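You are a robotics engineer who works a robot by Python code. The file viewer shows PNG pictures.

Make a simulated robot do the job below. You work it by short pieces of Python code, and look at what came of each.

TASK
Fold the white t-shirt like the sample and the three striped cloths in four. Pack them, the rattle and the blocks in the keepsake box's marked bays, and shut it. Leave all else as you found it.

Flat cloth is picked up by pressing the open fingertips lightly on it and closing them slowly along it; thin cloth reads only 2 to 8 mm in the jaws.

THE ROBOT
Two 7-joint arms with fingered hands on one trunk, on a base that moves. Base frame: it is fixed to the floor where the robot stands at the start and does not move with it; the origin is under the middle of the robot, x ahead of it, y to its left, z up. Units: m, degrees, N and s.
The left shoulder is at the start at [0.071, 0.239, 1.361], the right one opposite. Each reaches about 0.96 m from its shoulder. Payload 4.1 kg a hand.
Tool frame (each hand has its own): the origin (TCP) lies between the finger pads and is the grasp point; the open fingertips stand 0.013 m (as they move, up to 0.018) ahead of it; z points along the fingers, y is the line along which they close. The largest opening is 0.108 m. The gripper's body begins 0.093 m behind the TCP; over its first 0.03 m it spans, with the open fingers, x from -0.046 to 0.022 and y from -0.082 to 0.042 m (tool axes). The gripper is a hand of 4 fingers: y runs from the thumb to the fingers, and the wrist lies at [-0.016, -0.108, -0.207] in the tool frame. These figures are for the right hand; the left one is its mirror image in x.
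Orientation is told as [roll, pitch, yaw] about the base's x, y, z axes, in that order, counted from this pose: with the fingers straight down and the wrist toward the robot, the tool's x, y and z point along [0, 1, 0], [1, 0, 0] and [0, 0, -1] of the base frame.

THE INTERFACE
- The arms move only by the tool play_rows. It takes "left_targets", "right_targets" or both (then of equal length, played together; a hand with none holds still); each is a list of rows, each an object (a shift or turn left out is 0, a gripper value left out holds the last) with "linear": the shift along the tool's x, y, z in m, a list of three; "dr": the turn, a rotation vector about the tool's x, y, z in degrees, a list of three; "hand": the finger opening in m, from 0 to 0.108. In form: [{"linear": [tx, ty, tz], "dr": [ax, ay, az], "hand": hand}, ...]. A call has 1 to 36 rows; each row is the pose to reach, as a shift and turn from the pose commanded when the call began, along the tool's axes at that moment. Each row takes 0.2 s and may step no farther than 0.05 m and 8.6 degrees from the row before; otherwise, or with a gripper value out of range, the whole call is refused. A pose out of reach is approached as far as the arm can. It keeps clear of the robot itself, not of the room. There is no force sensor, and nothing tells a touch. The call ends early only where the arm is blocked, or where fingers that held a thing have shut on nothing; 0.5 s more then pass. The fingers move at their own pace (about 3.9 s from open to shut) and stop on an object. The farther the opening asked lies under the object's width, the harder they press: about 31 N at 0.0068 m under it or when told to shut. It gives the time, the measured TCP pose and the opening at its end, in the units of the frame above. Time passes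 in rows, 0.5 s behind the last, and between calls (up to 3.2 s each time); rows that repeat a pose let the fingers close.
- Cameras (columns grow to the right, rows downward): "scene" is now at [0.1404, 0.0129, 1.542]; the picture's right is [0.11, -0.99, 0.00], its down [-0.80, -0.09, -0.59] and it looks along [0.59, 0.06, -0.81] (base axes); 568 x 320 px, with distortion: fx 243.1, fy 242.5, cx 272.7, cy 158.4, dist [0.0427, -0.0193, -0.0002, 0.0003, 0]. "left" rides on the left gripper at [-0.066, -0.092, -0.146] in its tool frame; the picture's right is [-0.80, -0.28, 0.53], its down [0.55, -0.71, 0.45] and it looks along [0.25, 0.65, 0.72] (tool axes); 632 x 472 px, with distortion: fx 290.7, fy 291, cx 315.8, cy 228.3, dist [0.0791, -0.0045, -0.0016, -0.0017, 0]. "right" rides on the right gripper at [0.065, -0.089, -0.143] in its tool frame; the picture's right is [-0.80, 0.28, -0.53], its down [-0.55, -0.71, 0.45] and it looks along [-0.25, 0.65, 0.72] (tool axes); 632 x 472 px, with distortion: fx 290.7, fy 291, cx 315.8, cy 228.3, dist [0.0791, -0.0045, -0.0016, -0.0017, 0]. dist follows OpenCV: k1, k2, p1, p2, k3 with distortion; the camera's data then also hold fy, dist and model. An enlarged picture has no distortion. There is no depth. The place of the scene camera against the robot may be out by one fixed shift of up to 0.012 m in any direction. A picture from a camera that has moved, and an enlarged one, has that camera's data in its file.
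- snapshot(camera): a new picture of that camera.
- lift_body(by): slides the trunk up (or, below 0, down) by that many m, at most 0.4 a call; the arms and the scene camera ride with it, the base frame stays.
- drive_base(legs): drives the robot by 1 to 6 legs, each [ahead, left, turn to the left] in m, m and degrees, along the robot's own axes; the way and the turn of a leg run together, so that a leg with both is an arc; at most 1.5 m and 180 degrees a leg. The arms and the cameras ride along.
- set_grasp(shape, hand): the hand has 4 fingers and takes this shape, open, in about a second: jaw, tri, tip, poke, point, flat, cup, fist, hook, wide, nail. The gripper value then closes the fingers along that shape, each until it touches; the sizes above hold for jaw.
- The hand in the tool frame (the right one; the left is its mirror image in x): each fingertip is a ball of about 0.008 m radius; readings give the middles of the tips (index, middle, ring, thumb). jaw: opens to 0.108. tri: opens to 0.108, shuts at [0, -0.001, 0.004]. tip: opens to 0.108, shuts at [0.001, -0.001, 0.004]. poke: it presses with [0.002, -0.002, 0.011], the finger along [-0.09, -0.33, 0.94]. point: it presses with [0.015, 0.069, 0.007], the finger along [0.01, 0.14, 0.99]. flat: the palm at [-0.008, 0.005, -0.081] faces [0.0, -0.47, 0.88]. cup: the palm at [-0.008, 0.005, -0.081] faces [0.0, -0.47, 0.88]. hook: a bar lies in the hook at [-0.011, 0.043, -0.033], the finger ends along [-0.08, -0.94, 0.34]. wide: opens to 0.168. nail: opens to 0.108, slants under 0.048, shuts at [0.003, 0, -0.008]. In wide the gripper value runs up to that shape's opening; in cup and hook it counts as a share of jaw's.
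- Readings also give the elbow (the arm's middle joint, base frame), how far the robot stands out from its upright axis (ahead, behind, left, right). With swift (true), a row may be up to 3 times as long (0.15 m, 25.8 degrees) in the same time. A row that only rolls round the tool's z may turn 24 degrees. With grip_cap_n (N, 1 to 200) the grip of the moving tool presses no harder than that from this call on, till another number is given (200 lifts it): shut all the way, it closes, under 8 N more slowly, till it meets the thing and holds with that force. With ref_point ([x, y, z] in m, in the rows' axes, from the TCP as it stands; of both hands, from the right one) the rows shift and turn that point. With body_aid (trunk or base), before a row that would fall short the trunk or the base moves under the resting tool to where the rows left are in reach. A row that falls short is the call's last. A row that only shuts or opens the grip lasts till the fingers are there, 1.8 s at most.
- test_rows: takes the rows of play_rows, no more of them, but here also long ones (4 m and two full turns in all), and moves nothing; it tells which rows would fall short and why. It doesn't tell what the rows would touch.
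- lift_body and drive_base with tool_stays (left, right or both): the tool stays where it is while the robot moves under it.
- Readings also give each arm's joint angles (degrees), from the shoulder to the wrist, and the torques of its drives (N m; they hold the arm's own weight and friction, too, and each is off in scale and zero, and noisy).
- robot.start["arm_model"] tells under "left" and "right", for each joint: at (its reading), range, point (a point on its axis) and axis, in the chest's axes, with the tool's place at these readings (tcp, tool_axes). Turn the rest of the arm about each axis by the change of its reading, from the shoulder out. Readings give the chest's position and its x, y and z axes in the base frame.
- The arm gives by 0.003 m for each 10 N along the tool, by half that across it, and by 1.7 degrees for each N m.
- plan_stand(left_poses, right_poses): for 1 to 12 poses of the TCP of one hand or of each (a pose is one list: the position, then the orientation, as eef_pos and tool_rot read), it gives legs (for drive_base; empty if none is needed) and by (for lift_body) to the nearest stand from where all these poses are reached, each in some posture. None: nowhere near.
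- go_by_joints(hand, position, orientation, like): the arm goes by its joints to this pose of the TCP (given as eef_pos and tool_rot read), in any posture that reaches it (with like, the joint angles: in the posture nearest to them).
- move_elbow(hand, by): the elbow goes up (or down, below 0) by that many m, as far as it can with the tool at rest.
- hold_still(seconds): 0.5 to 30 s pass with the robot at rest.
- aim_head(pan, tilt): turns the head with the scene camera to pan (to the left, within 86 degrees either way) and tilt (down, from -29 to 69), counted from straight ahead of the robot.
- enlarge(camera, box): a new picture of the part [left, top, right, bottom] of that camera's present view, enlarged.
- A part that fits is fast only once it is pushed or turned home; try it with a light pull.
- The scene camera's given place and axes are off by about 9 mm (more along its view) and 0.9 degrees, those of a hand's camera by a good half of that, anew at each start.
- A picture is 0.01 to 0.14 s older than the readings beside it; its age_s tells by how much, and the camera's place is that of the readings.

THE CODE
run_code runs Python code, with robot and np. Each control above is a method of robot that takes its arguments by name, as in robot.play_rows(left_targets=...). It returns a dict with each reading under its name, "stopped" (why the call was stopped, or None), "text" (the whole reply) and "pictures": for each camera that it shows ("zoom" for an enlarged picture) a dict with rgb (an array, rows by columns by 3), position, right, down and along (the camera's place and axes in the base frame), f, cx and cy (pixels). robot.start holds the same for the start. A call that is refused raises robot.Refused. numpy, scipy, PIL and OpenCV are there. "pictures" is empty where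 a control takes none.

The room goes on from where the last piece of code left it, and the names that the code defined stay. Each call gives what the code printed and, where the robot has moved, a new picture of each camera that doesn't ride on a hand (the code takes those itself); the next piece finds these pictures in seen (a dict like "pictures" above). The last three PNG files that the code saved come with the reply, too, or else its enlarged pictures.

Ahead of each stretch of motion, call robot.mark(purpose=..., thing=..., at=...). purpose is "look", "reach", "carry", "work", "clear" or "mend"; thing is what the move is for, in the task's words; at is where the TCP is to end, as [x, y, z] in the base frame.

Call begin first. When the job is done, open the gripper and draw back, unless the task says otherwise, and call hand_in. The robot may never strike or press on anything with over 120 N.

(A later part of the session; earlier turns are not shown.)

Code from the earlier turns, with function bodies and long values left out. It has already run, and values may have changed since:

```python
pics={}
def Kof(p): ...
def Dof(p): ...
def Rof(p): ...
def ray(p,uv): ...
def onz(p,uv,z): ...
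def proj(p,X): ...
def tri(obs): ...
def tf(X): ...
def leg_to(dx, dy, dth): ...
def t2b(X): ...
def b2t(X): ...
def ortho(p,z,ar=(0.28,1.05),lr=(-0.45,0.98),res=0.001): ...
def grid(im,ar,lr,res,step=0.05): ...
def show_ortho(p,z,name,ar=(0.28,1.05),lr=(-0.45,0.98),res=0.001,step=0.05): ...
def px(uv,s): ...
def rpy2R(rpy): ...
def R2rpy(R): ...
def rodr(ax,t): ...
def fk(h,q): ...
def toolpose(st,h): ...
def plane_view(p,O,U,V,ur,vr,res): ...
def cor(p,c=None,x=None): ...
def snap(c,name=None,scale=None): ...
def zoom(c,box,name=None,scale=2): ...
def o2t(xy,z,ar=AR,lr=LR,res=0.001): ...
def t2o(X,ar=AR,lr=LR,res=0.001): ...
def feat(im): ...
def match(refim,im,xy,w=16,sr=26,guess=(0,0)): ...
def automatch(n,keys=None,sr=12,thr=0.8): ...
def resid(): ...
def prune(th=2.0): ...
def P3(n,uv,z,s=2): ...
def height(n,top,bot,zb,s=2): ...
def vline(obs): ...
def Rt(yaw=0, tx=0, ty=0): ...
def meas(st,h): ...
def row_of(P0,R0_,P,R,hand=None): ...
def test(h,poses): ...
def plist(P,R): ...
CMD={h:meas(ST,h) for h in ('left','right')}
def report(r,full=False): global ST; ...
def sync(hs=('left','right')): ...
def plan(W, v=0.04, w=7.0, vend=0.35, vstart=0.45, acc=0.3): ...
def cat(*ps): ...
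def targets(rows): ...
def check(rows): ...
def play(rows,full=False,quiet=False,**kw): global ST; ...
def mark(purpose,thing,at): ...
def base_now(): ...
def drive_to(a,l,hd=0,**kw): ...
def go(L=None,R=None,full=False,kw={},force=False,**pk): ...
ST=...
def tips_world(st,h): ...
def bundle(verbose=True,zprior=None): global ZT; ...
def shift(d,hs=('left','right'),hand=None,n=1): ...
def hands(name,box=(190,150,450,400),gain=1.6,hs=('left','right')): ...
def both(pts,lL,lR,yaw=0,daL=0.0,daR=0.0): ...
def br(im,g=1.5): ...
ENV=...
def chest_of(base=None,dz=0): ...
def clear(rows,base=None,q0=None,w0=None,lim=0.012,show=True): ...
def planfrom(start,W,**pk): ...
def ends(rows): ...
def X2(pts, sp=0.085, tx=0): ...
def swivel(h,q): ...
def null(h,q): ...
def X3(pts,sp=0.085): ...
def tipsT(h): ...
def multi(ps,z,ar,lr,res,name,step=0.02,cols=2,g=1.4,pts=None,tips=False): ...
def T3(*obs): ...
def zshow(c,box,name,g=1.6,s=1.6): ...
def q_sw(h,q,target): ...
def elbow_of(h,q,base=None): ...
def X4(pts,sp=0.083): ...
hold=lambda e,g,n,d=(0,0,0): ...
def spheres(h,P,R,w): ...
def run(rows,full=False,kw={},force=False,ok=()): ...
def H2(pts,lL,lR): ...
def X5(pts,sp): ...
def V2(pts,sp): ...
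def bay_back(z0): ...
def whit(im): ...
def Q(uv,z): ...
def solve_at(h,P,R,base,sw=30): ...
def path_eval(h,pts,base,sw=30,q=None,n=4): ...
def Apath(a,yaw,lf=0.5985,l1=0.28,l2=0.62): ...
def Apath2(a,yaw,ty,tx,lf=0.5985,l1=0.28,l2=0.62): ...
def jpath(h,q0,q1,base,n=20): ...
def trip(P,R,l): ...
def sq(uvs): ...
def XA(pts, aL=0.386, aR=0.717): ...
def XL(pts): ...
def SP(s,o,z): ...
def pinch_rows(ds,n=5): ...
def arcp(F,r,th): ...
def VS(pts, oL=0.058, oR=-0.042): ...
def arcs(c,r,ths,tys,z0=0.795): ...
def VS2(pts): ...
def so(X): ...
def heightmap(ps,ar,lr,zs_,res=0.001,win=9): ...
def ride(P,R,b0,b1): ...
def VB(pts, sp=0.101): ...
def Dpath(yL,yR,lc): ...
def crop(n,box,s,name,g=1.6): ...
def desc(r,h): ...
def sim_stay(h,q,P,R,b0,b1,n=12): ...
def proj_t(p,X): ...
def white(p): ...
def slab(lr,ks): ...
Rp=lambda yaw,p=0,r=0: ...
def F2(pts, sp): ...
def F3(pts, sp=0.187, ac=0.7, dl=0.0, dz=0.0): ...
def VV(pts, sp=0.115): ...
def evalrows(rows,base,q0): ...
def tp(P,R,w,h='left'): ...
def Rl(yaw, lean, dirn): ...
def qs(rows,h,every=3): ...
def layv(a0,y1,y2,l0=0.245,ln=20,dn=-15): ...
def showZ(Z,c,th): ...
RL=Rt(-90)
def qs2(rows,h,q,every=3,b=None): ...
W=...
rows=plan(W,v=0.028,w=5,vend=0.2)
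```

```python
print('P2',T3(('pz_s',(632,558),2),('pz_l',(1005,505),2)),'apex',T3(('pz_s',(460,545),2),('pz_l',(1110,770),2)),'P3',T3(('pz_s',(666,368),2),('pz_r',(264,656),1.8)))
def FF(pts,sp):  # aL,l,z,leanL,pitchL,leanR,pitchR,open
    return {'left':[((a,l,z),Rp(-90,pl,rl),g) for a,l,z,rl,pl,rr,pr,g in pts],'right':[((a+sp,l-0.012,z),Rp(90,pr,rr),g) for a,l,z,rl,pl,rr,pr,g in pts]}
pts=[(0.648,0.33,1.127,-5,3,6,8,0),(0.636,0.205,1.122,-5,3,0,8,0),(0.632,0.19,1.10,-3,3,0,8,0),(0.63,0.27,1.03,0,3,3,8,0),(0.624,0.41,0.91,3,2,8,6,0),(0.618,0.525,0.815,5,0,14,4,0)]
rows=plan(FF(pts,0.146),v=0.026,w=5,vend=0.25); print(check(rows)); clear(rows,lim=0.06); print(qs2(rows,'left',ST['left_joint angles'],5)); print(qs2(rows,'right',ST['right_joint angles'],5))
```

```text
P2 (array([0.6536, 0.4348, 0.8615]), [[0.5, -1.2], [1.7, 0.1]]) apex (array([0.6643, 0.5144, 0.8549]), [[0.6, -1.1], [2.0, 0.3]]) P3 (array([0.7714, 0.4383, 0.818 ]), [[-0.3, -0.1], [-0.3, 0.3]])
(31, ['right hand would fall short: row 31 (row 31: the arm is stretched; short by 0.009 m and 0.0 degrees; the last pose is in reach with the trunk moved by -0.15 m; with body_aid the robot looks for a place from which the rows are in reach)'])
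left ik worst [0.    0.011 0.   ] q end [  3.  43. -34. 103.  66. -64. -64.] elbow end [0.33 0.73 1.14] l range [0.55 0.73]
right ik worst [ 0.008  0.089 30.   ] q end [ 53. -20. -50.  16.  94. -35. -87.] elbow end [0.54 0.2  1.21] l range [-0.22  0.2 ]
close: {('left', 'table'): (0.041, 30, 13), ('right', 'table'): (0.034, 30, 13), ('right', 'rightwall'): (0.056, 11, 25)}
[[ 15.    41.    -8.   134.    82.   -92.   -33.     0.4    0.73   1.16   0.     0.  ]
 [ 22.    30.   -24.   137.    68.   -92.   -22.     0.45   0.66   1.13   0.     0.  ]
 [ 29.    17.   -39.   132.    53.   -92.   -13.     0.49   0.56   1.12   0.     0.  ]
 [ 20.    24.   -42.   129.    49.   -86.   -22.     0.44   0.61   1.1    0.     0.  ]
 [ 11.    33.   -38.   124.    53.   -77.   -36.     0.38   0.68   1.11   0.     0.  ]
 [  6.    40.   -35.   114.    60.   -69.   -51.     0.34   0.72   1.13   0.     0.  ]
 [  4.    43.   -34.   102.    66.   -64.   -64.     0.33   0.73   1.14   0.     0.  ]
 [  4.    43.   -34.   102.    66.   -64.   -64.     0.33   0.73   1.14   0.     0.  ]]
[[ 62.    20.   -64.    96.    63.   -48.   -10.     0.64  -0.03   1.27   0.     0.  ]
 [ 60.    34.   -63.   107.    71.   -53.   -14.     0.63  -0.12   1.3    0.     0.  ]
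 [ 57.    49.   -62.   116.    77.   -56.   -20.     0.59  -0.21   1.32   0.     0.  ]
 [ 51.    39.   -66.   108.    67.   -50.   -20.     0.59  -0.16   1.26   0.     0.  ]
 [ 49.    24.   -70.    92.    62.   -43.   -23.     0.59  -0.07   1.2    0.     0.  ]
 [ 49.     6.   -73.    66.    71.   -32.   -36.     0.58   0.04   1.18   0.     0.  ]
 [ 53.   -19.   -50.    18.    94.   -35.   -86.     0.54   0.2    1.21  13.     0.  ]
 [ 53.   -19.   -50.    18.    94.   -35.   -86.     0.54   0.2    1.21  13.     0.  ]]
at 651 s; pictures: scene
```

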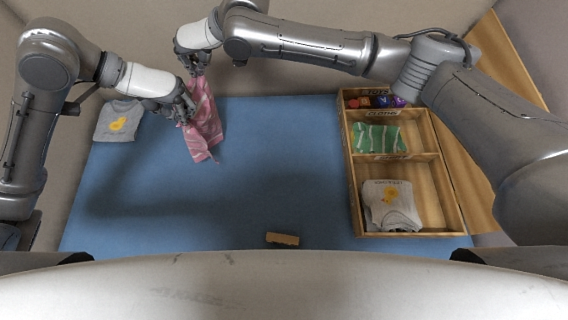

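```python
W={'left':[((0.66,0.33,1.105),Rp(-90,3,-4),0),((0.655,0.185,1.092),Rp(-90,5,-3),0)],'right':[((0.803,0.322,1.13),Rp(90,8,8),0),((0.798,0.185,1.13),Rp(90,6,4),0)]}
rows=plan(W,v=0.026,w=5,vend=0.12,acc=0.15,vstart=0.3); print(np.round([np.linalg.norm(a[0]-b[0]) for a,b in zip(rows['left'],rows['right'])],3)); clear(rows,lim=0.06)
mark('work','pink striped cloth (lay it flat)',(0.655,0.185,1.092))
run(rows,True)
zs=zshow('scene',(230,70,360,180),'pz_s',1.5,2.0)
hands('ph',(0,100,632,472),1.6)
```

```text
[0.146 0.146 0.145 0.145 0.145 0.145 0.145 0.146 0.146 0.147 0.147 0.147 0.148 0.148 0.148 0.148]
left ik worst [ 0.    0.02 13.  ] q end [ 28.  14. -43. 127.  47. -90. -16.] elbow end [0.49 0.54 1.11] l range [0.54 0.73]
right ik worst [0.    0.005 1.   ] q end [ 56.  50. -59. 113.  84. -54. -25.] elbow end [ 0.59 -0.22  1.32] l range [-0.22 -0.03]
close: {}
close {}
L [0.6551 0.185  1.092 ] err mm [0.1 0.  0. ] deg [-0.1 -0.3 -0. ] w 0.0 elbow [0.49 0.54 1.11]
   q [28.1, 14.5, -42.9, 127.2, 46.8, -90.0, -15.7] tau [13.94, -1.31, 3.68, 6.21, -0.51, 0.71, 0.13] 
   tips [[-0.0086, 0.0044, 0.0051], [0.009, 0.006, 0.0029], [0.0278, 0.0007, 0.0009], [-0.0015, -0.0094, 0.0029]]
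R [0.7969 0.1863 1.1295] err mm [-1.1  1.3 -0.5] deg [ 0.1  0.1 -0.1] w 0.0 elbow [ 0.59 -0.22  1.32]
   q [56.2, 49.5, -58.3, 113.7, 83.6, -54.5, -24.5] tau [21.29, 8.33, 9.99, 2.24, -0.84, 0.92, -0.03] 
   tips [[0.0098, 0.0066, 0.0057], [-0.0115, 0.0047, 0.0077], [-0.0272, 0.0002, 0.0001], [0.002, -0.0052, 0.0039]]
base [0.206 0.248] 0.0 chest z 1.4279 out [0.63, 0.29, 0.38, 0.54] t 655.8
at 656 s; pictures: scene, pz_s.png, ph.png
```

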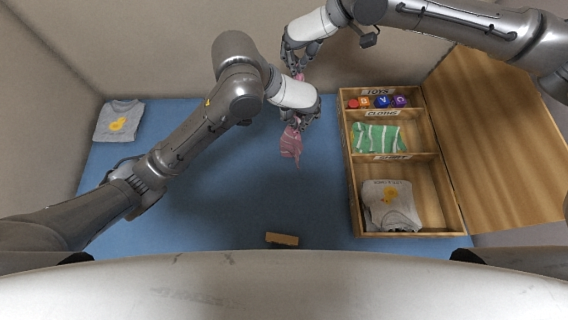

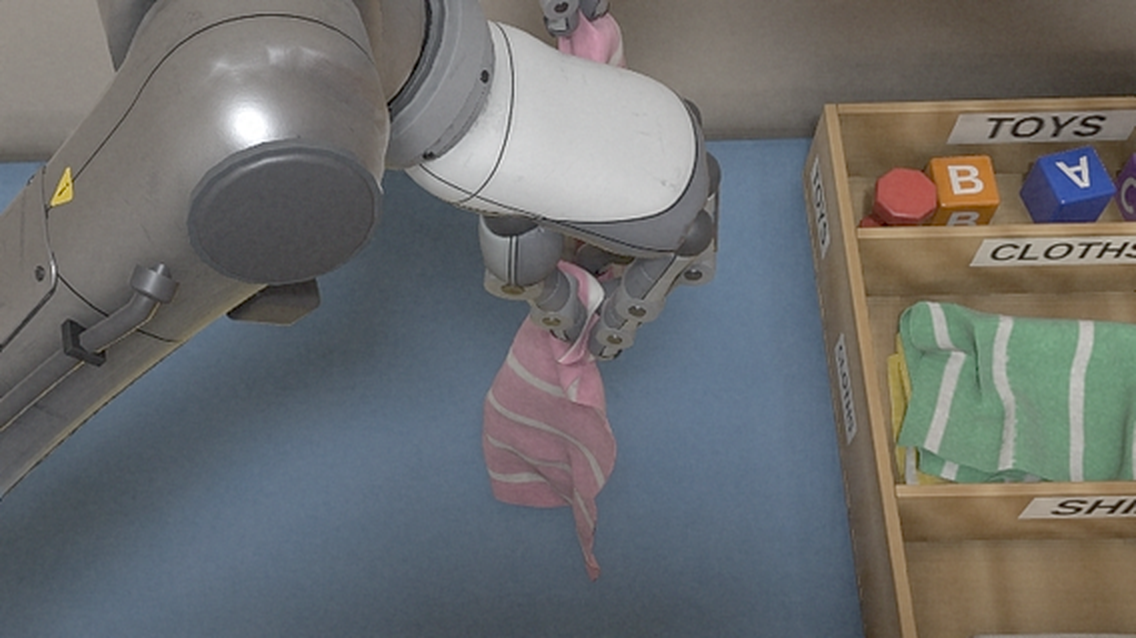

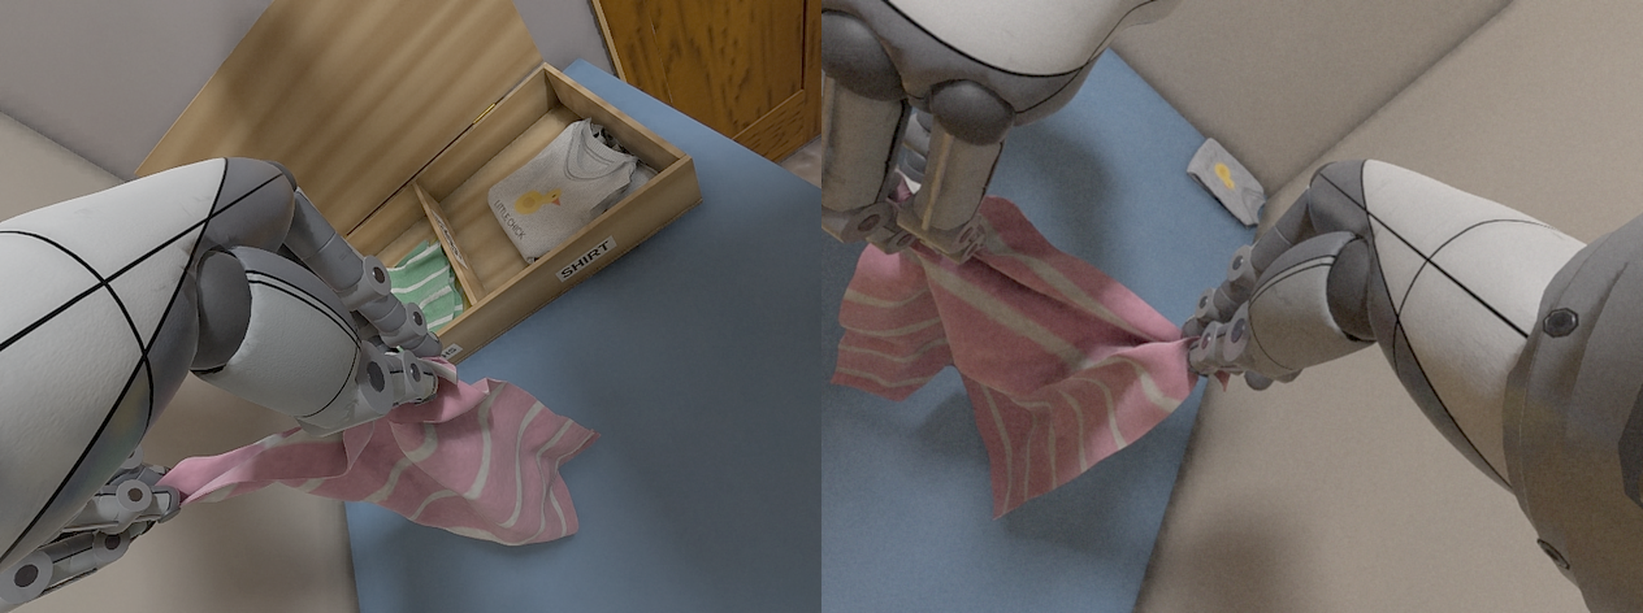

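```python
W={'left':[((0.650,0.218,1.055),Rp(-90,4,-2),0),((0.636,0.325,0.96),Rp(-90,3,0),0),((0.62,0.42,0.872),Rp(-90,1,3),0),((0.607,0.482,0.818),Rp(-90,0,5),0)],
   'right':[((0.793,0.226,1.091),Rp(90,6,5),0),((0.777,0.34,0.99),Rp(90,6,10),0),((0.76,0.442,0.893),Rp(90,6,16),0),((0.747,0.51,0.83),Rp(90,6,21),0)]}
rows=plan(W,v=0.024,w=5,vend=0.25); print(np.round([np.linalg.norm(a[0]-b[0]) for a,b in zip(rows['left'],rows['right'])],3)); print(check(rows)); clear(rows,lim=0.06)
mark('work','pink striped cloth (lay it flat)',(0.607,0.482,0.818))
run(rows,True)
zs=zshow('scene',(180,110,320,200),'pz_s',1.5,2.2)
multi([pics['pz_s']],0.783,(0.54,0.86),(0.12,0.58),0.0004,'pm',0.02,cols=1,tips=True)
```

```text
[0.148 0.148 0.148 0.147 0.147 0.147 0.146 0.146 0.145 0.145 0.144 0.144 0.144 0.144 0.143 0.143 0.143 0.143 0.143 0.143 0.143]
(21, ['every row is in reach'])
left ik worst [ 0.     0.011 19.   ] q end [  2.  40. -36. 107.  61. -65. -59.] elbow end [0.32 0.71 1.13] l range [0.55 0.71]
right ik worst [0.    0.018 0.   ] q end [ 45.  -7. -65.  45.  95. -27. -73.] elbow end [0.55 0.11 1.16] l range [-0.21  0.11]
close: {('left', 'table'): (0.044, 20, 13), ('right', 'table'): (0.046, 20, 13), ('L', 'R'): (0.046, 20, (12, 20))}
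close {}
L [0.6068 0.4816 0.8181] err mm [-0.2 -0.4  0.1] deg [0.1 0.2 0. ] w 0.0 elbow [0.32 0.72 1.12]
   q [2.3, 39.8, -35.9, 107.4, 59.3, -65.1, -57.9] tau [7.96, 8.07, 5.04, 7.35, -0.2, 0.24, 0.08] 
   tips [[-0.0086, 0.0044, 0.0051], [0.009, 0.006, 0.0029], [0.0278, 0.0007, 0.0009], [-0.0015, -0.0094, 0.0029]]
R [0.7466 0.5106 0.8299] err mm [-0.4  0.6 -0.1] deg [ 0.3  0.1 -0.1] w 0.0 elbow [0.55 0.11 1.17]
   q [47.4, -5.3, -70.7, 46.7, 100.2, -23.8, -71.7] tau [19.67, -3.73, 4.87, 4.93, 0.0, 0.53, 0.01] 
   tips [[0.0093, 0.0059, 0.0064], [-0.0115, 0.0047, 0.0077], [-0.0272, 0.0002, 0.0001], [0.002, -0.0052, 0.0039]]
base [0.206 0.248] 0.0 chest z 1.428 out [0.58, 0.29, 0.56, 0.31] t 664.1
at 664 s; pictures: scene, pz_s.png, pm.png
```

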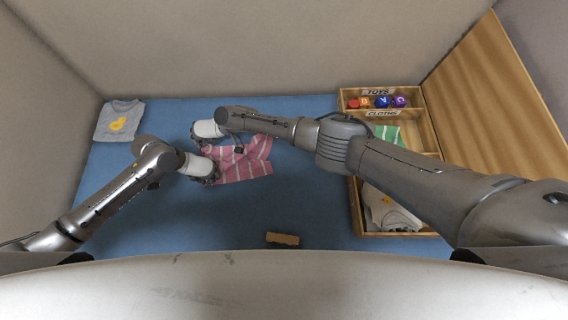

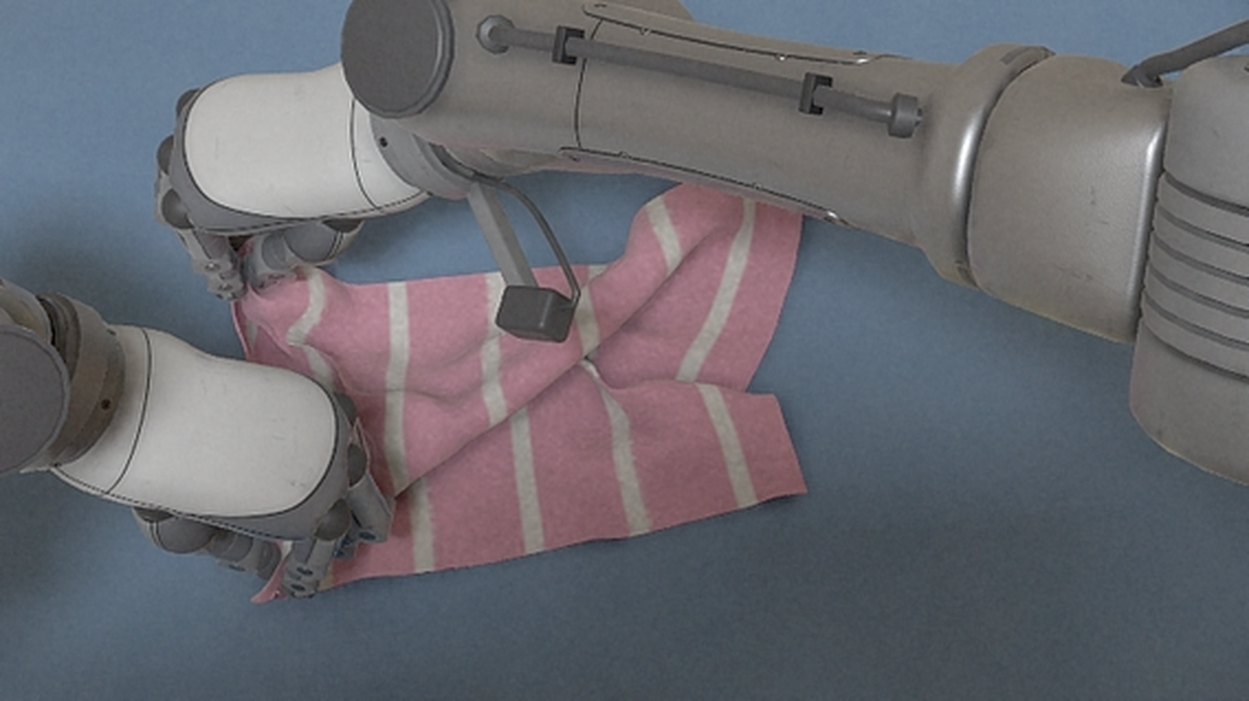

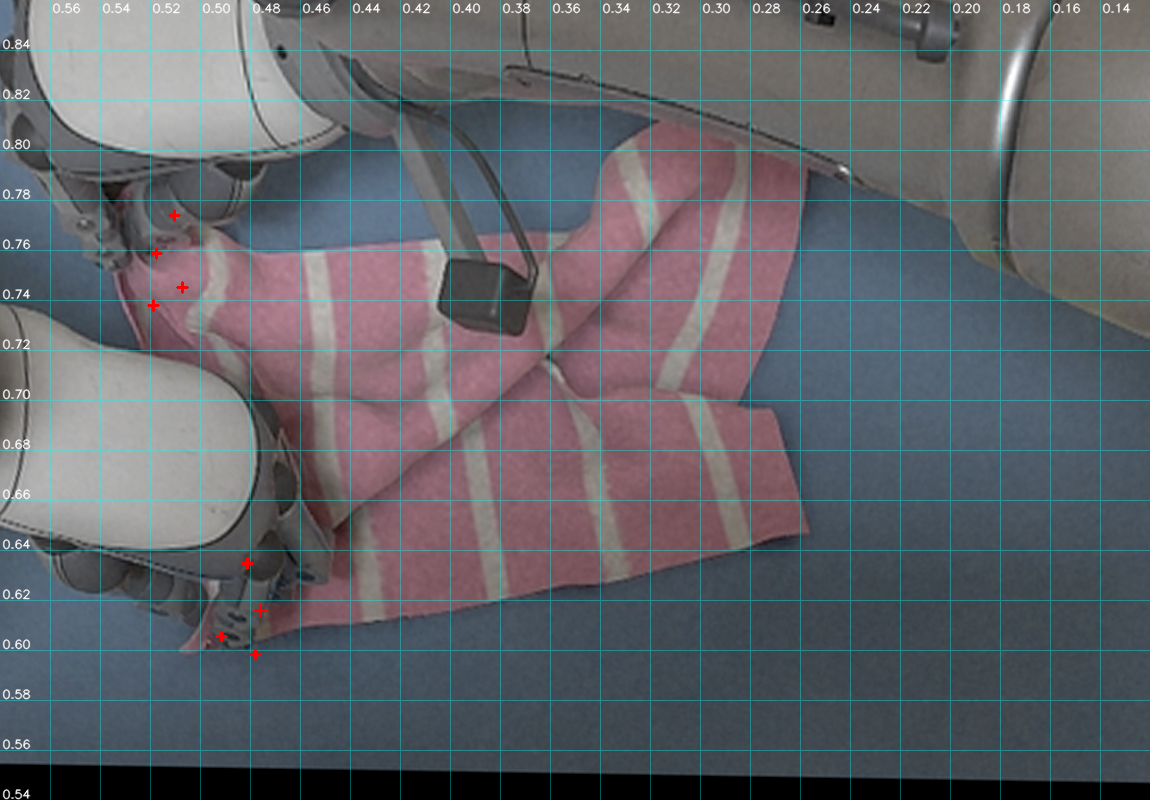

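```python
ENV['pink']=((0.60,0.84),(0.25,0.55),(0.78,0.80))
r1={h:[(CMD[h][0]+np.array([0,0.008,-0.006])*(i+1)/6,CMD[h][1],0.042) for i in range(6)] for h in CMD}
W={'left':[((0.607,0.492,0.85),Rp(-88,0,3),0.042),((0.63,0.42,0.87),Rt(-82),0.042),((0.652,0.32,0.86),Rt(-78),0.042)],
   'right':[((0.747,0.515,0.865),Rp(90,5,18),0.042),((0.775,0.38,0.885),Rp(90,4,10),0.042),((0.80,0.235,0.87),Rp(88,3,3),0.042)]}
r2=planfrom(ends(r1),W,v=0.035,w=6,vend=0.3)
rows=cat(r1,r2); clear(rows,lim=0.04)
mark('clear','pink striped cloth',(0.607,0.492,0.85))
run(r1)
mark('reach','pink striped cloth (corners of the flat short edge)',(0.652,0.32,0.86))
run(r2)
zs=zshow('scene',(180,110,320,200),'pz_s',1.5,2.2)
hands('ph',(100,100,560,472),1.6)
multi([pics['pz_s']],0.783,(0.54,0.86),(0.12,0.58),0.0004,'pm',0.02,cols=1,tips=True)
```

```text
left ik worst [ 0.     0.009 17.   ] q end [  8.  23. -40. 108.  43. -66. -35.] elbow end [0.36 0.62 1.08] l range [0.62 0.73]
right ik worst [0.    0.008 3.   ] q end [ 59.  31. -91.  81.  91. -24. -39.] elbow end [ 0.62 -0.11  1.27] l range [-0.11  0.14]
close: {('left', 'table'): (0.037, 5, 7), ('left', 'pink'): (-0.002, 5, 1), ('right', 'table'): (0.036, 5, 13), ('right', 'pink'): (0.004, 5, 3)}
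close {('left', 'pink'): (-0.002, 5, 1), ('right', 'pink'): (0.004, 5, 3)}
Traceback (most recent call last):
  File "code313", line 9, in <module>
    run(r1)
    ~~~^^^^
  File "code53", line 17, in run
    if bad and not force: raise RuntimeError('NOT RUN, would touch '+str(bad))
                          ^^^^^^^^^^^^^^^^^^^^^^^^^^^^^^^^^^^^^^^^^^^^^^^^^^^^
RuntimeError: NOT RUN, would touch {('left', 'pink'): (-0.002, 5, 1)}
at 664 s; pictures: scene
```

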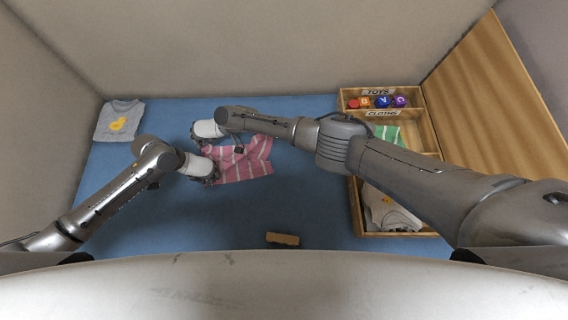

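```python
mark('clear','pink striped cloth',(0.607,0.492,0.85))
run(r1,ok=('pink',))
mark('reach','pink striped cloth (corners of the flat short edge)',(0.652,0.32,0.86))
run(r2,True,ok=('pink',))
zs=zshow('scene',(180,110,320,200),'pz_s',1.5,2.2)
hands('ph',(100,100,560,472),1.6)
multi([pics['pz_s']],0.783,(0.54,0.86),(0.12,0.58),0.0004,'pm',0.02,cols=1,tips=True)
```

```text
close {('left', 'pink'): (-0.002, 5, 1), ('right', 'pink'): (0.004, 5, 3)}
L [0.6069 0.49   0.8124] err mm [-0.1  0.   0.4] deg [0.1 0.3 0. ] w 0.043 elbow [0.32 0.72 1.13]
R [0.7464 0.5186 0.8233] err mm [-0.6  0.6 -0.7] deg [0.2 0.1 0. ] w 0.0408 elbow [0.56 0.13 1.18]
base [0.206 0.248] 0.0 chest z 1.4288 out [0.58, 0.29, 0.56, 0.32] t 665.8
close {}
L [0.6515 0.319  0.8605] err mm [-0.5 -1.   0.5] deg [-0.1 -0.   0.3] w 0.043 elbow [0.36 0.62 1.08]
   q [7.4, 23.4, -39.9, 108.5, 43.1, -66.7, -35.3] tau [9.55, 2.12, 3.31, 8.36, -0.39, 0.5, 0.08] 
   tips [[-0.0094, 0.0284, 0.0041], [0.0102, 0.0295, 0.0046], [0.0278, 0.0293, -0.0002], [0.0022, -0.0305, 0.0027]]
R [0.7994 0.2354 0.8692] err mm [-0.6  0.4 -0.8] deg [-0.2  0.  -0.1] w 0.0407 elbow [ 0.66 -0.07  1.32]
   q [69.8, 28.6, -108.0, 81.0, 113.1, -11.7, -48.0] tau [24.57, 6.28, 7.1, 0.28, -0.47, 0.71, 0.05] 
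   tips [[0.0089, 0.0285, 0.0042], [-0.0101, 0.0272, 0.0054], [-0.0269, 0.0282, -0.0002], [-0.0028, -0.0285, 0.0033]]
base [0.206 0.248] 0.0 chest z 1.4279 out [0.64, 0.29, 0.45, 0.4] t 669.3
at 669 s; pictures: scene, pz_s.png, ph.png, pm.png
```

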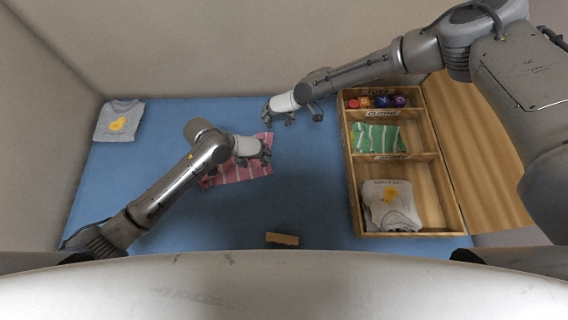

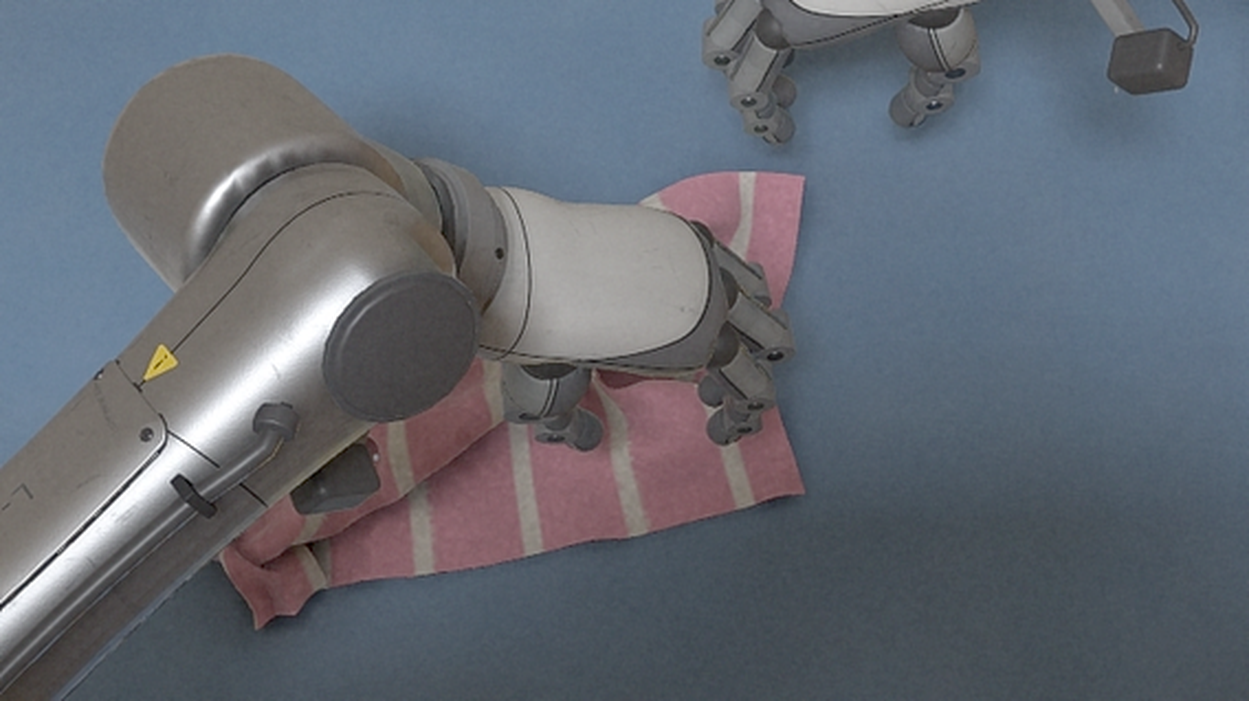

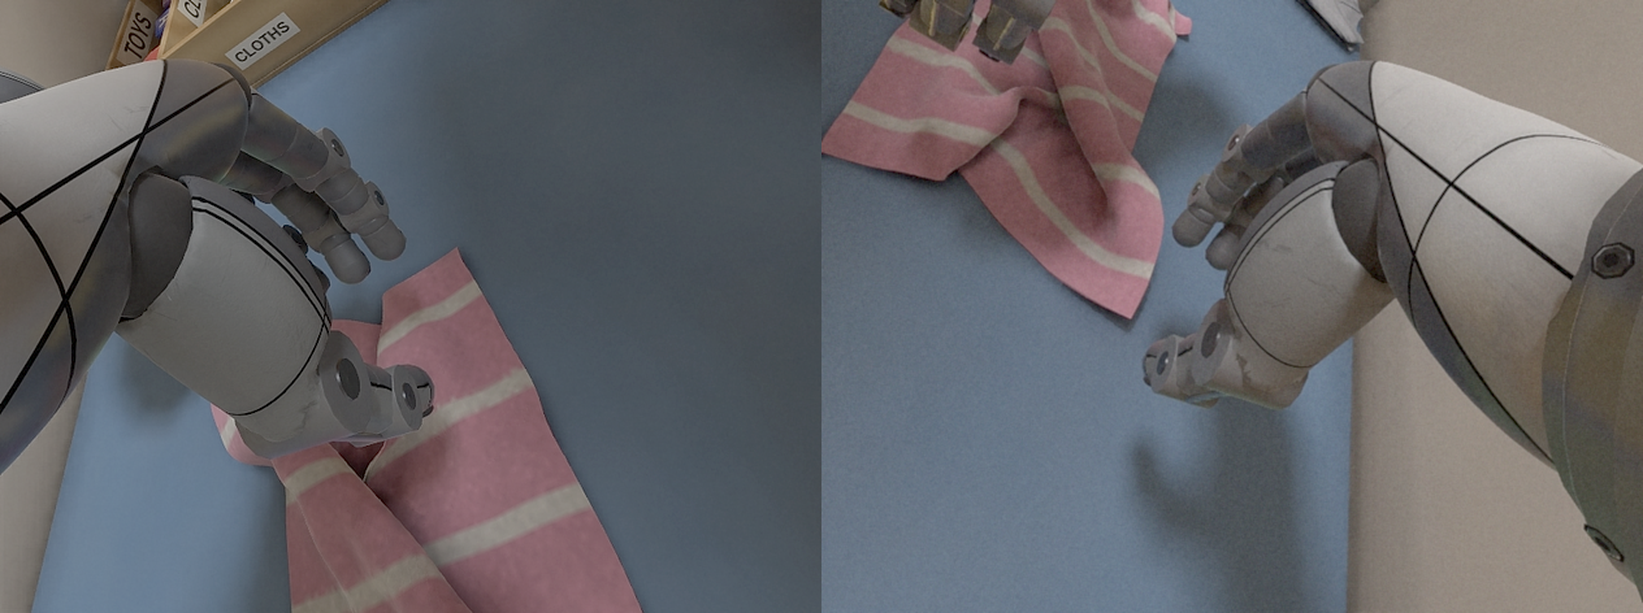

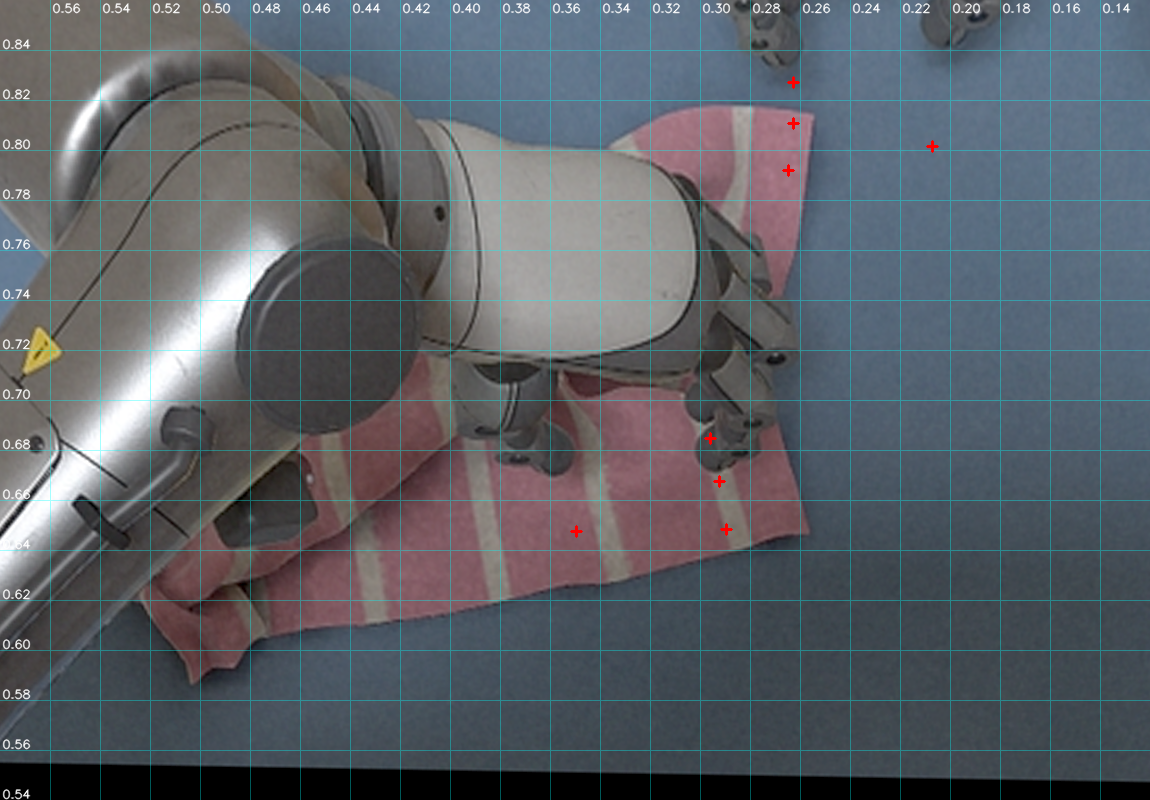

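```python
zr=zshow('right',(0,100,330,340),'pz_r',1.6,2.0)
zl=zshow('left',(270,200,520,420),'pz_l',1.8,1.6)
multi([pics['phl'],pics['phr'],pics['pz_s']],0.782,(0.62,0.84),(0.23,0.39),0.0003,'pm',0.02,cols=3)
o=821
print('P3',T3(('pz_s',(805,176),2.2),('phr',(1131-o,318),1.3)))
print('P3s7',T3(('pz_s',(748,173),2.2),('phr',(1149-o,268),1.3)))
print('P2',T3(('pz_s',(805,493),2.2),('phl',(457,247),1.3),('phr',(822-o,153),1.3)))
print('pleat',T3(('phl',(385,293),1.3),('phr',(945-o,180),1.3)))
```

```text
P3 (array([0.8061, 0.2544, 0.7978]), [[-0.1, -0.3], [-0.5, 0.0]])
P3s7 (array([0.803 , 0.2815, 0.8061]), [[0.1, 0.3], [0.5, 0.0]])
P2 (array([0.649 , 0.2567, 0.7809]), [[-0.3, -1.1], [0.9, 0.1], [-1.5, 0.1]])
pleat (array([0.6944, 0.2719, 0.7895]), [[-1.5, 1.3], [-2.5, -0.1]])
at 669 s; pictures: pz_r.png, pz_l.png, pm.png
```

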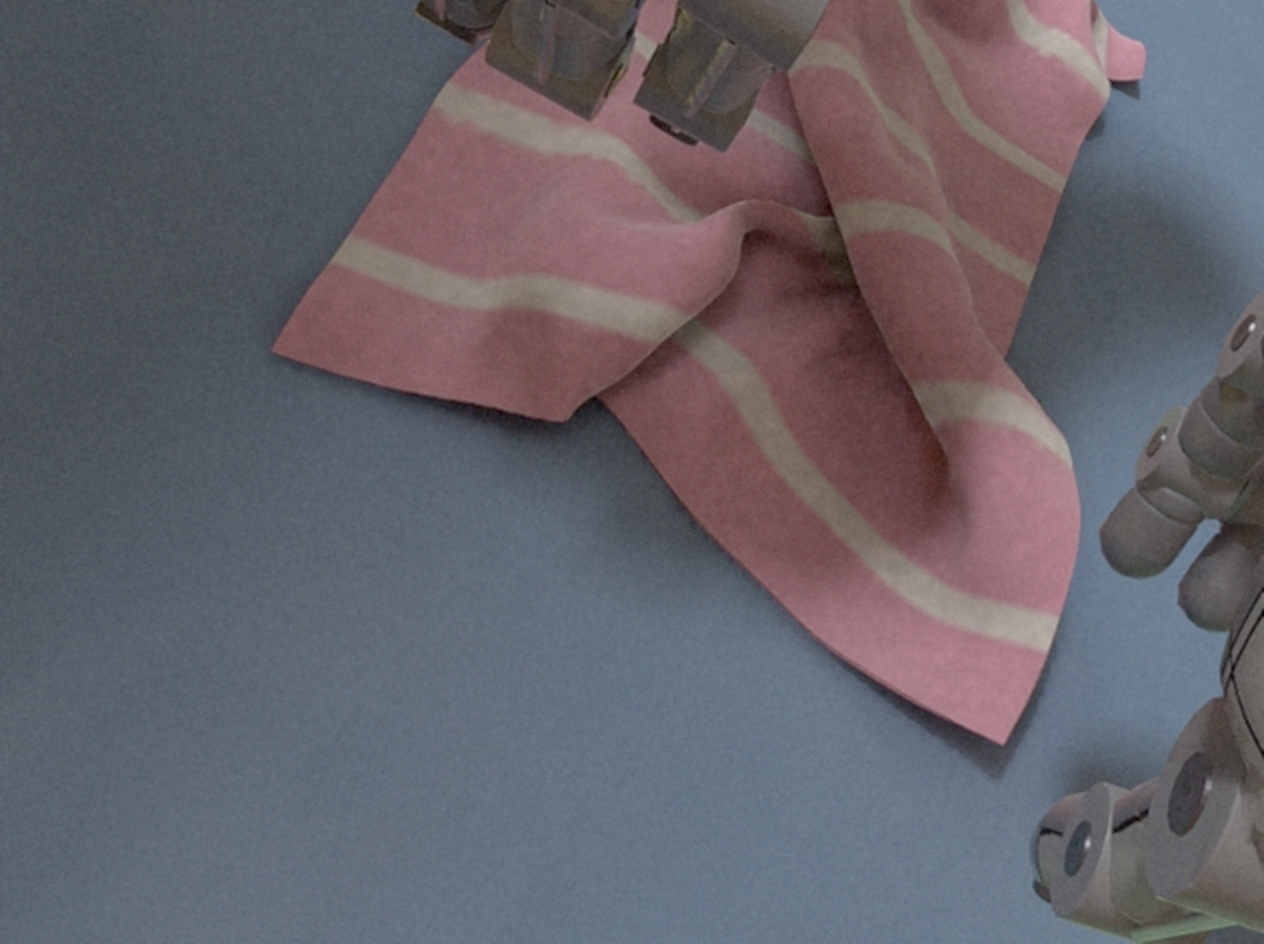

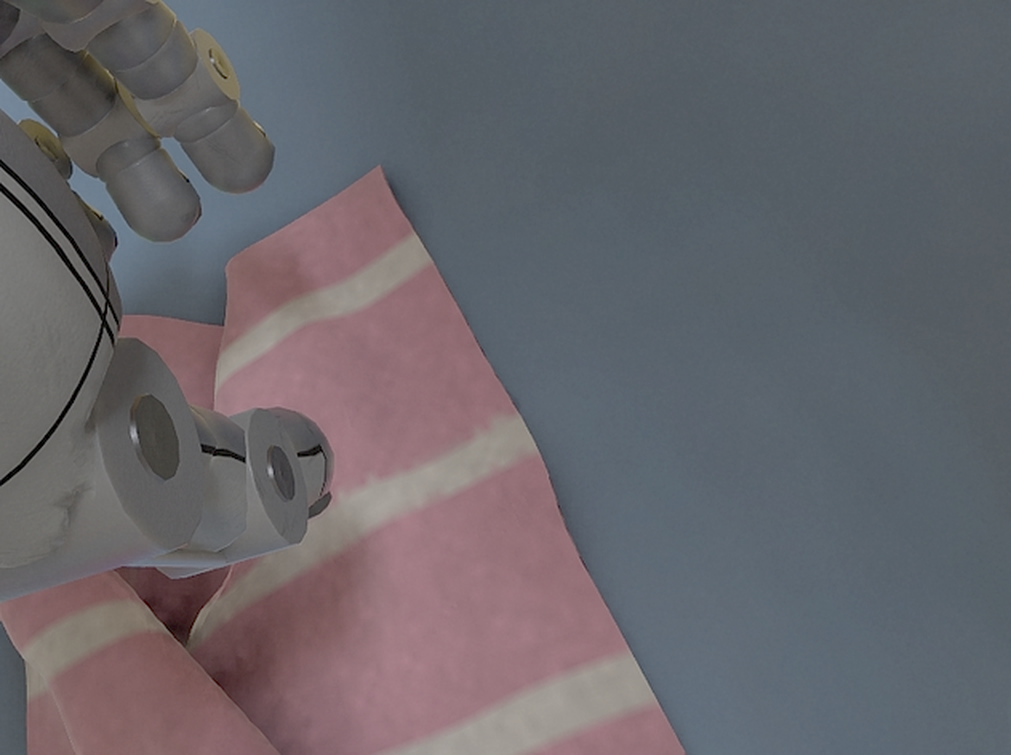

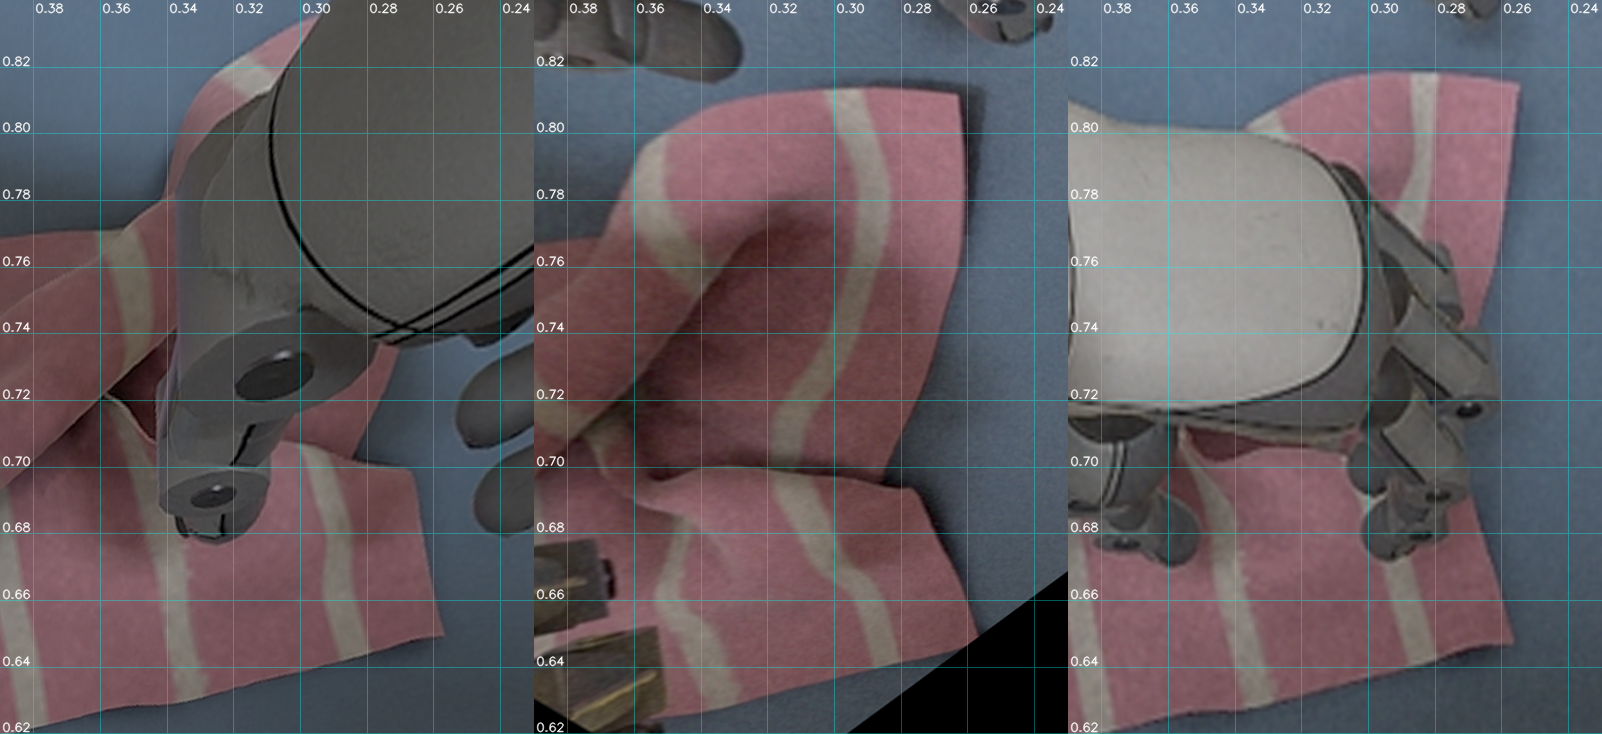

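```python
print('s6 end',T3(('pz_s',(652,200),2.2),('pz_r',(1072,465),2)))
P2=np.array([0.649,0.2567]); u=np.array([-0.225,0.974]); n_=np.array([0.974,0.225])
CL=P2+u*0.0355+n_*0.0175; RL=Rt(-77); CR=np.array([0.781,0.2935]); RR=Rt(93); print(CL)
multi([pics['phl'],pics['phr']],0.785,(0.62,0.84),(0.23,0.39),0.0003,'pm',0.02,cols=2,pts=tp([*CL,0.79],RL,0.04)+tp([*CR,0.79],RR,0.04,'right'))
base=(*base_now()[0],base_now()[1],ST['chest position'][2])
qR=np.array(ST['right_joint angles']); print(swivel('right',qR))
for sw in (45,55):
    q=q_sw('right',qR,sw); cp,cR=chest_of(base); print(sw,np.round(q),np.round(cp+cR@fk('right',q)[2][3],3))
import pprint
src=[k for k in globals() if isinstance(globals()[k],list) and len(globals()[k])>3 and isinstance(globals()[k][0],tuple) and len(globals()[k][0])==5]
print({k:globals()[k] for k in src})
```

```text
s6 end (array([0.792 , 0.3282, 0.8046]), [[-0.4, -1.2], [-2.7, -0.1]])
[0.6581 0.2952]
121.33730183559601
45 [ 33.  19. -47.  80.  64. -58. -50.] [ 0.514 -0.073  1.133]
55 [ 37.  23. -55.  81.  69. -51. -46.] [ 0.534 -0.092  1.154]
{}
at 669 s; pictures: pm.png
```

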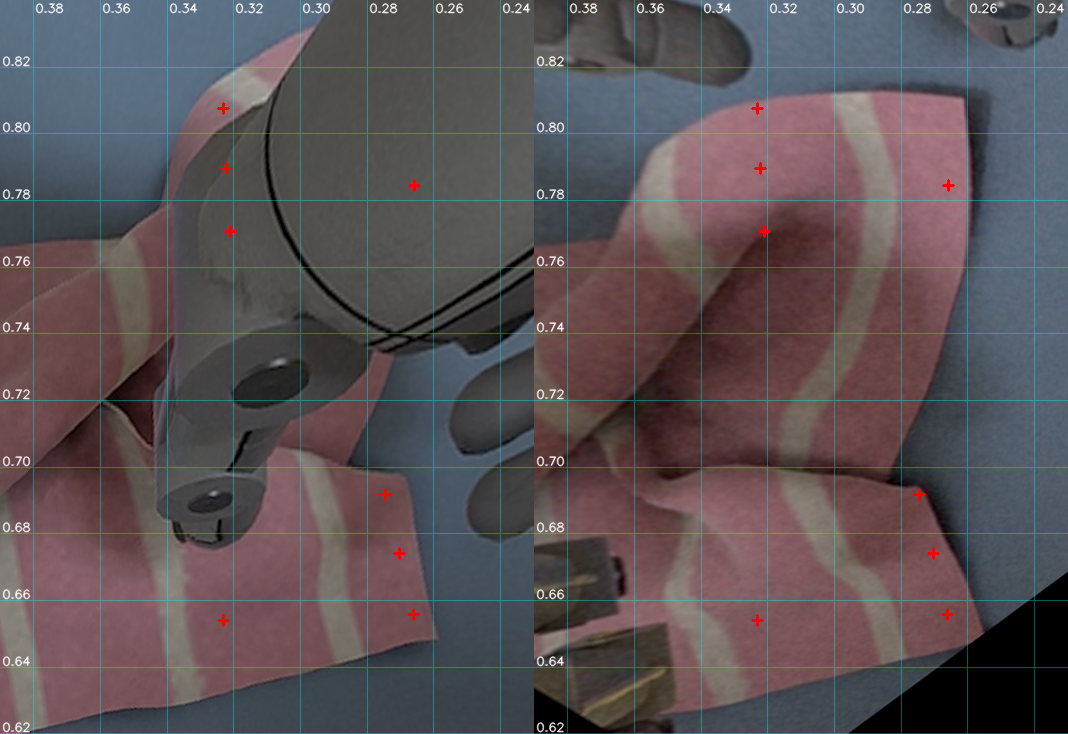

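```python
CL=P2+u*0.0375+n_*0.0175
mark('reach','pink striped cloth (corners of the flat short edge)',(CR[0],CR[1],0.7904))
r=robot.move_elbow(hand='right',by=-0.18); report(r,True)
W={'left':[((CL[0],CL[1]+0.002,0.825),RL,0.04),((CL[0],CL[1],0.7904),RL,0.04)],'right':[((CR[0]+0.001,CR[1]-0.004,0.838),RR,0.04),((CR[0],CR[1],0.7904),RR,0.04)]}
rows=plan(W,v=0.02,w=5,vend=0.25); clear(rows,lim=0.04)
run(rows,True,ok=('pink',))
hands('ph',(150,150,500,450),1.6)
zs=zshow('scene',(230,115,310,190),'pz_s',1.5,2.0)
```

```text
L [0.6513 0.3191 0.8607] err mm [-0.7 -0.9  0.7] deg [-0.1 -0.   0.3] w 0.043 elbow [0.36 0.62 1.08]
   q [7.5, 23.4, -39.9, 108.5, 43.2, -66.7, -35.4] tau [10.69, 1.29, 3.14, 7.89, -0.42, 0.65, 0.02] 
   tips [[-0.0094, 0.0284, 0.0041], [0.0102, 0.0295, 0.0046], [0.0278, 0.0293, -0.0002], [0.0022, -0.0305, 0.0027]]
R [0.7989 0.2352 0.8701] err mm [-1.1  0.2  0.1] deg [-0.2  0.1 -0. ] w 0.0407 elbow [ 0.53 -0.09  1.14]
   q [35.0, 21.7, -50.9, 80.7, 67.0, -54.7, -47.9] tau [20.47, 3.25, 6.2, 6.03, -0.44, 0.72, 0.06] 
   tips [[0.0089, 0.0285, 0.0042], [-0.0101, 0.0272, 0.0054], [-0.0269, 0.0282, -0.0002], [-0.0028, -0.0285, 0.0033]]
base [0.206 0.248] 0.0 chest z 1.4279 out [0.64, 0.29, 0.45, 0.42] t 671.0
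left ik worst [0.    0.013 1.   ] q end [  8.  18. -42.  94.  42. -58. -40.] elbow end [0.36 0.58 1.07] l range [0.58 0.61]
right ik worst [0.    0.011 7.   ] q end [ 39.   8. -56.  57.  71. -51. -60.] elbow end [0.55 0.01 1.14] l range [-0.08  0.01]
close: {('left', 'table'): (0.014, 7, 13), ('left', 'pink'): (-0.008, 5, 0), ('right', 'table'): (0.014, 7, 13), ('right', 'pink'): (-0.008, 6, 0)}
close {('left', 'pink'): (-0.008, 5, 0), ('right', 'pink'): (-0.008, 6, 0)}
L [0.6576 0.2957 0.7927] err mm [ 0.  -1.4  2.3] deg [-0.4 -0.1  0.2] w 0.0411 elbow [0.36 0.58 1.06]
   q [8.2, 17.9, -41.8, 94.5, 42.0, -58.2, -40.8] tau [8.75, 0.65, 1.84, 5.6, -0.37, 0.03, 0.01] 
   tips [[-0.0083, 0.0269, 0.004], [0.0104, 0.028, 0.0044], [0.0283, 0.0287, -0.0005], [0.0019, -0.0286, 0.0032]]
R [0.7806 0.2953 0.7932] err mm [-0.4  1.8  2.8] deg [-0.1 -0.1 -0.2] w 0.0393 elbow [0.54 0.01 1.14]
   q [39.2, 8.5, -55.8, 57.8, 70.6, -51.5, -59.3] tau [17.91, -0.26, 3.13, 4.16, -0.55, 0.26, -0.07] 
   tips [[0.009, 0.0273, 0.0037], [-0.0098, 0.0265, 0.004], [-0.0267, 0.0286, 0.0001], [-0.0028, -0.0285, 0.0033]]
base [0.206 0.248] 0.0 chest z 1.4285 out [0.64, 0.29, 0.42, 0.32] t 673.1
at 673 s; pictures: scene, ph.png, pz_s.png
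```

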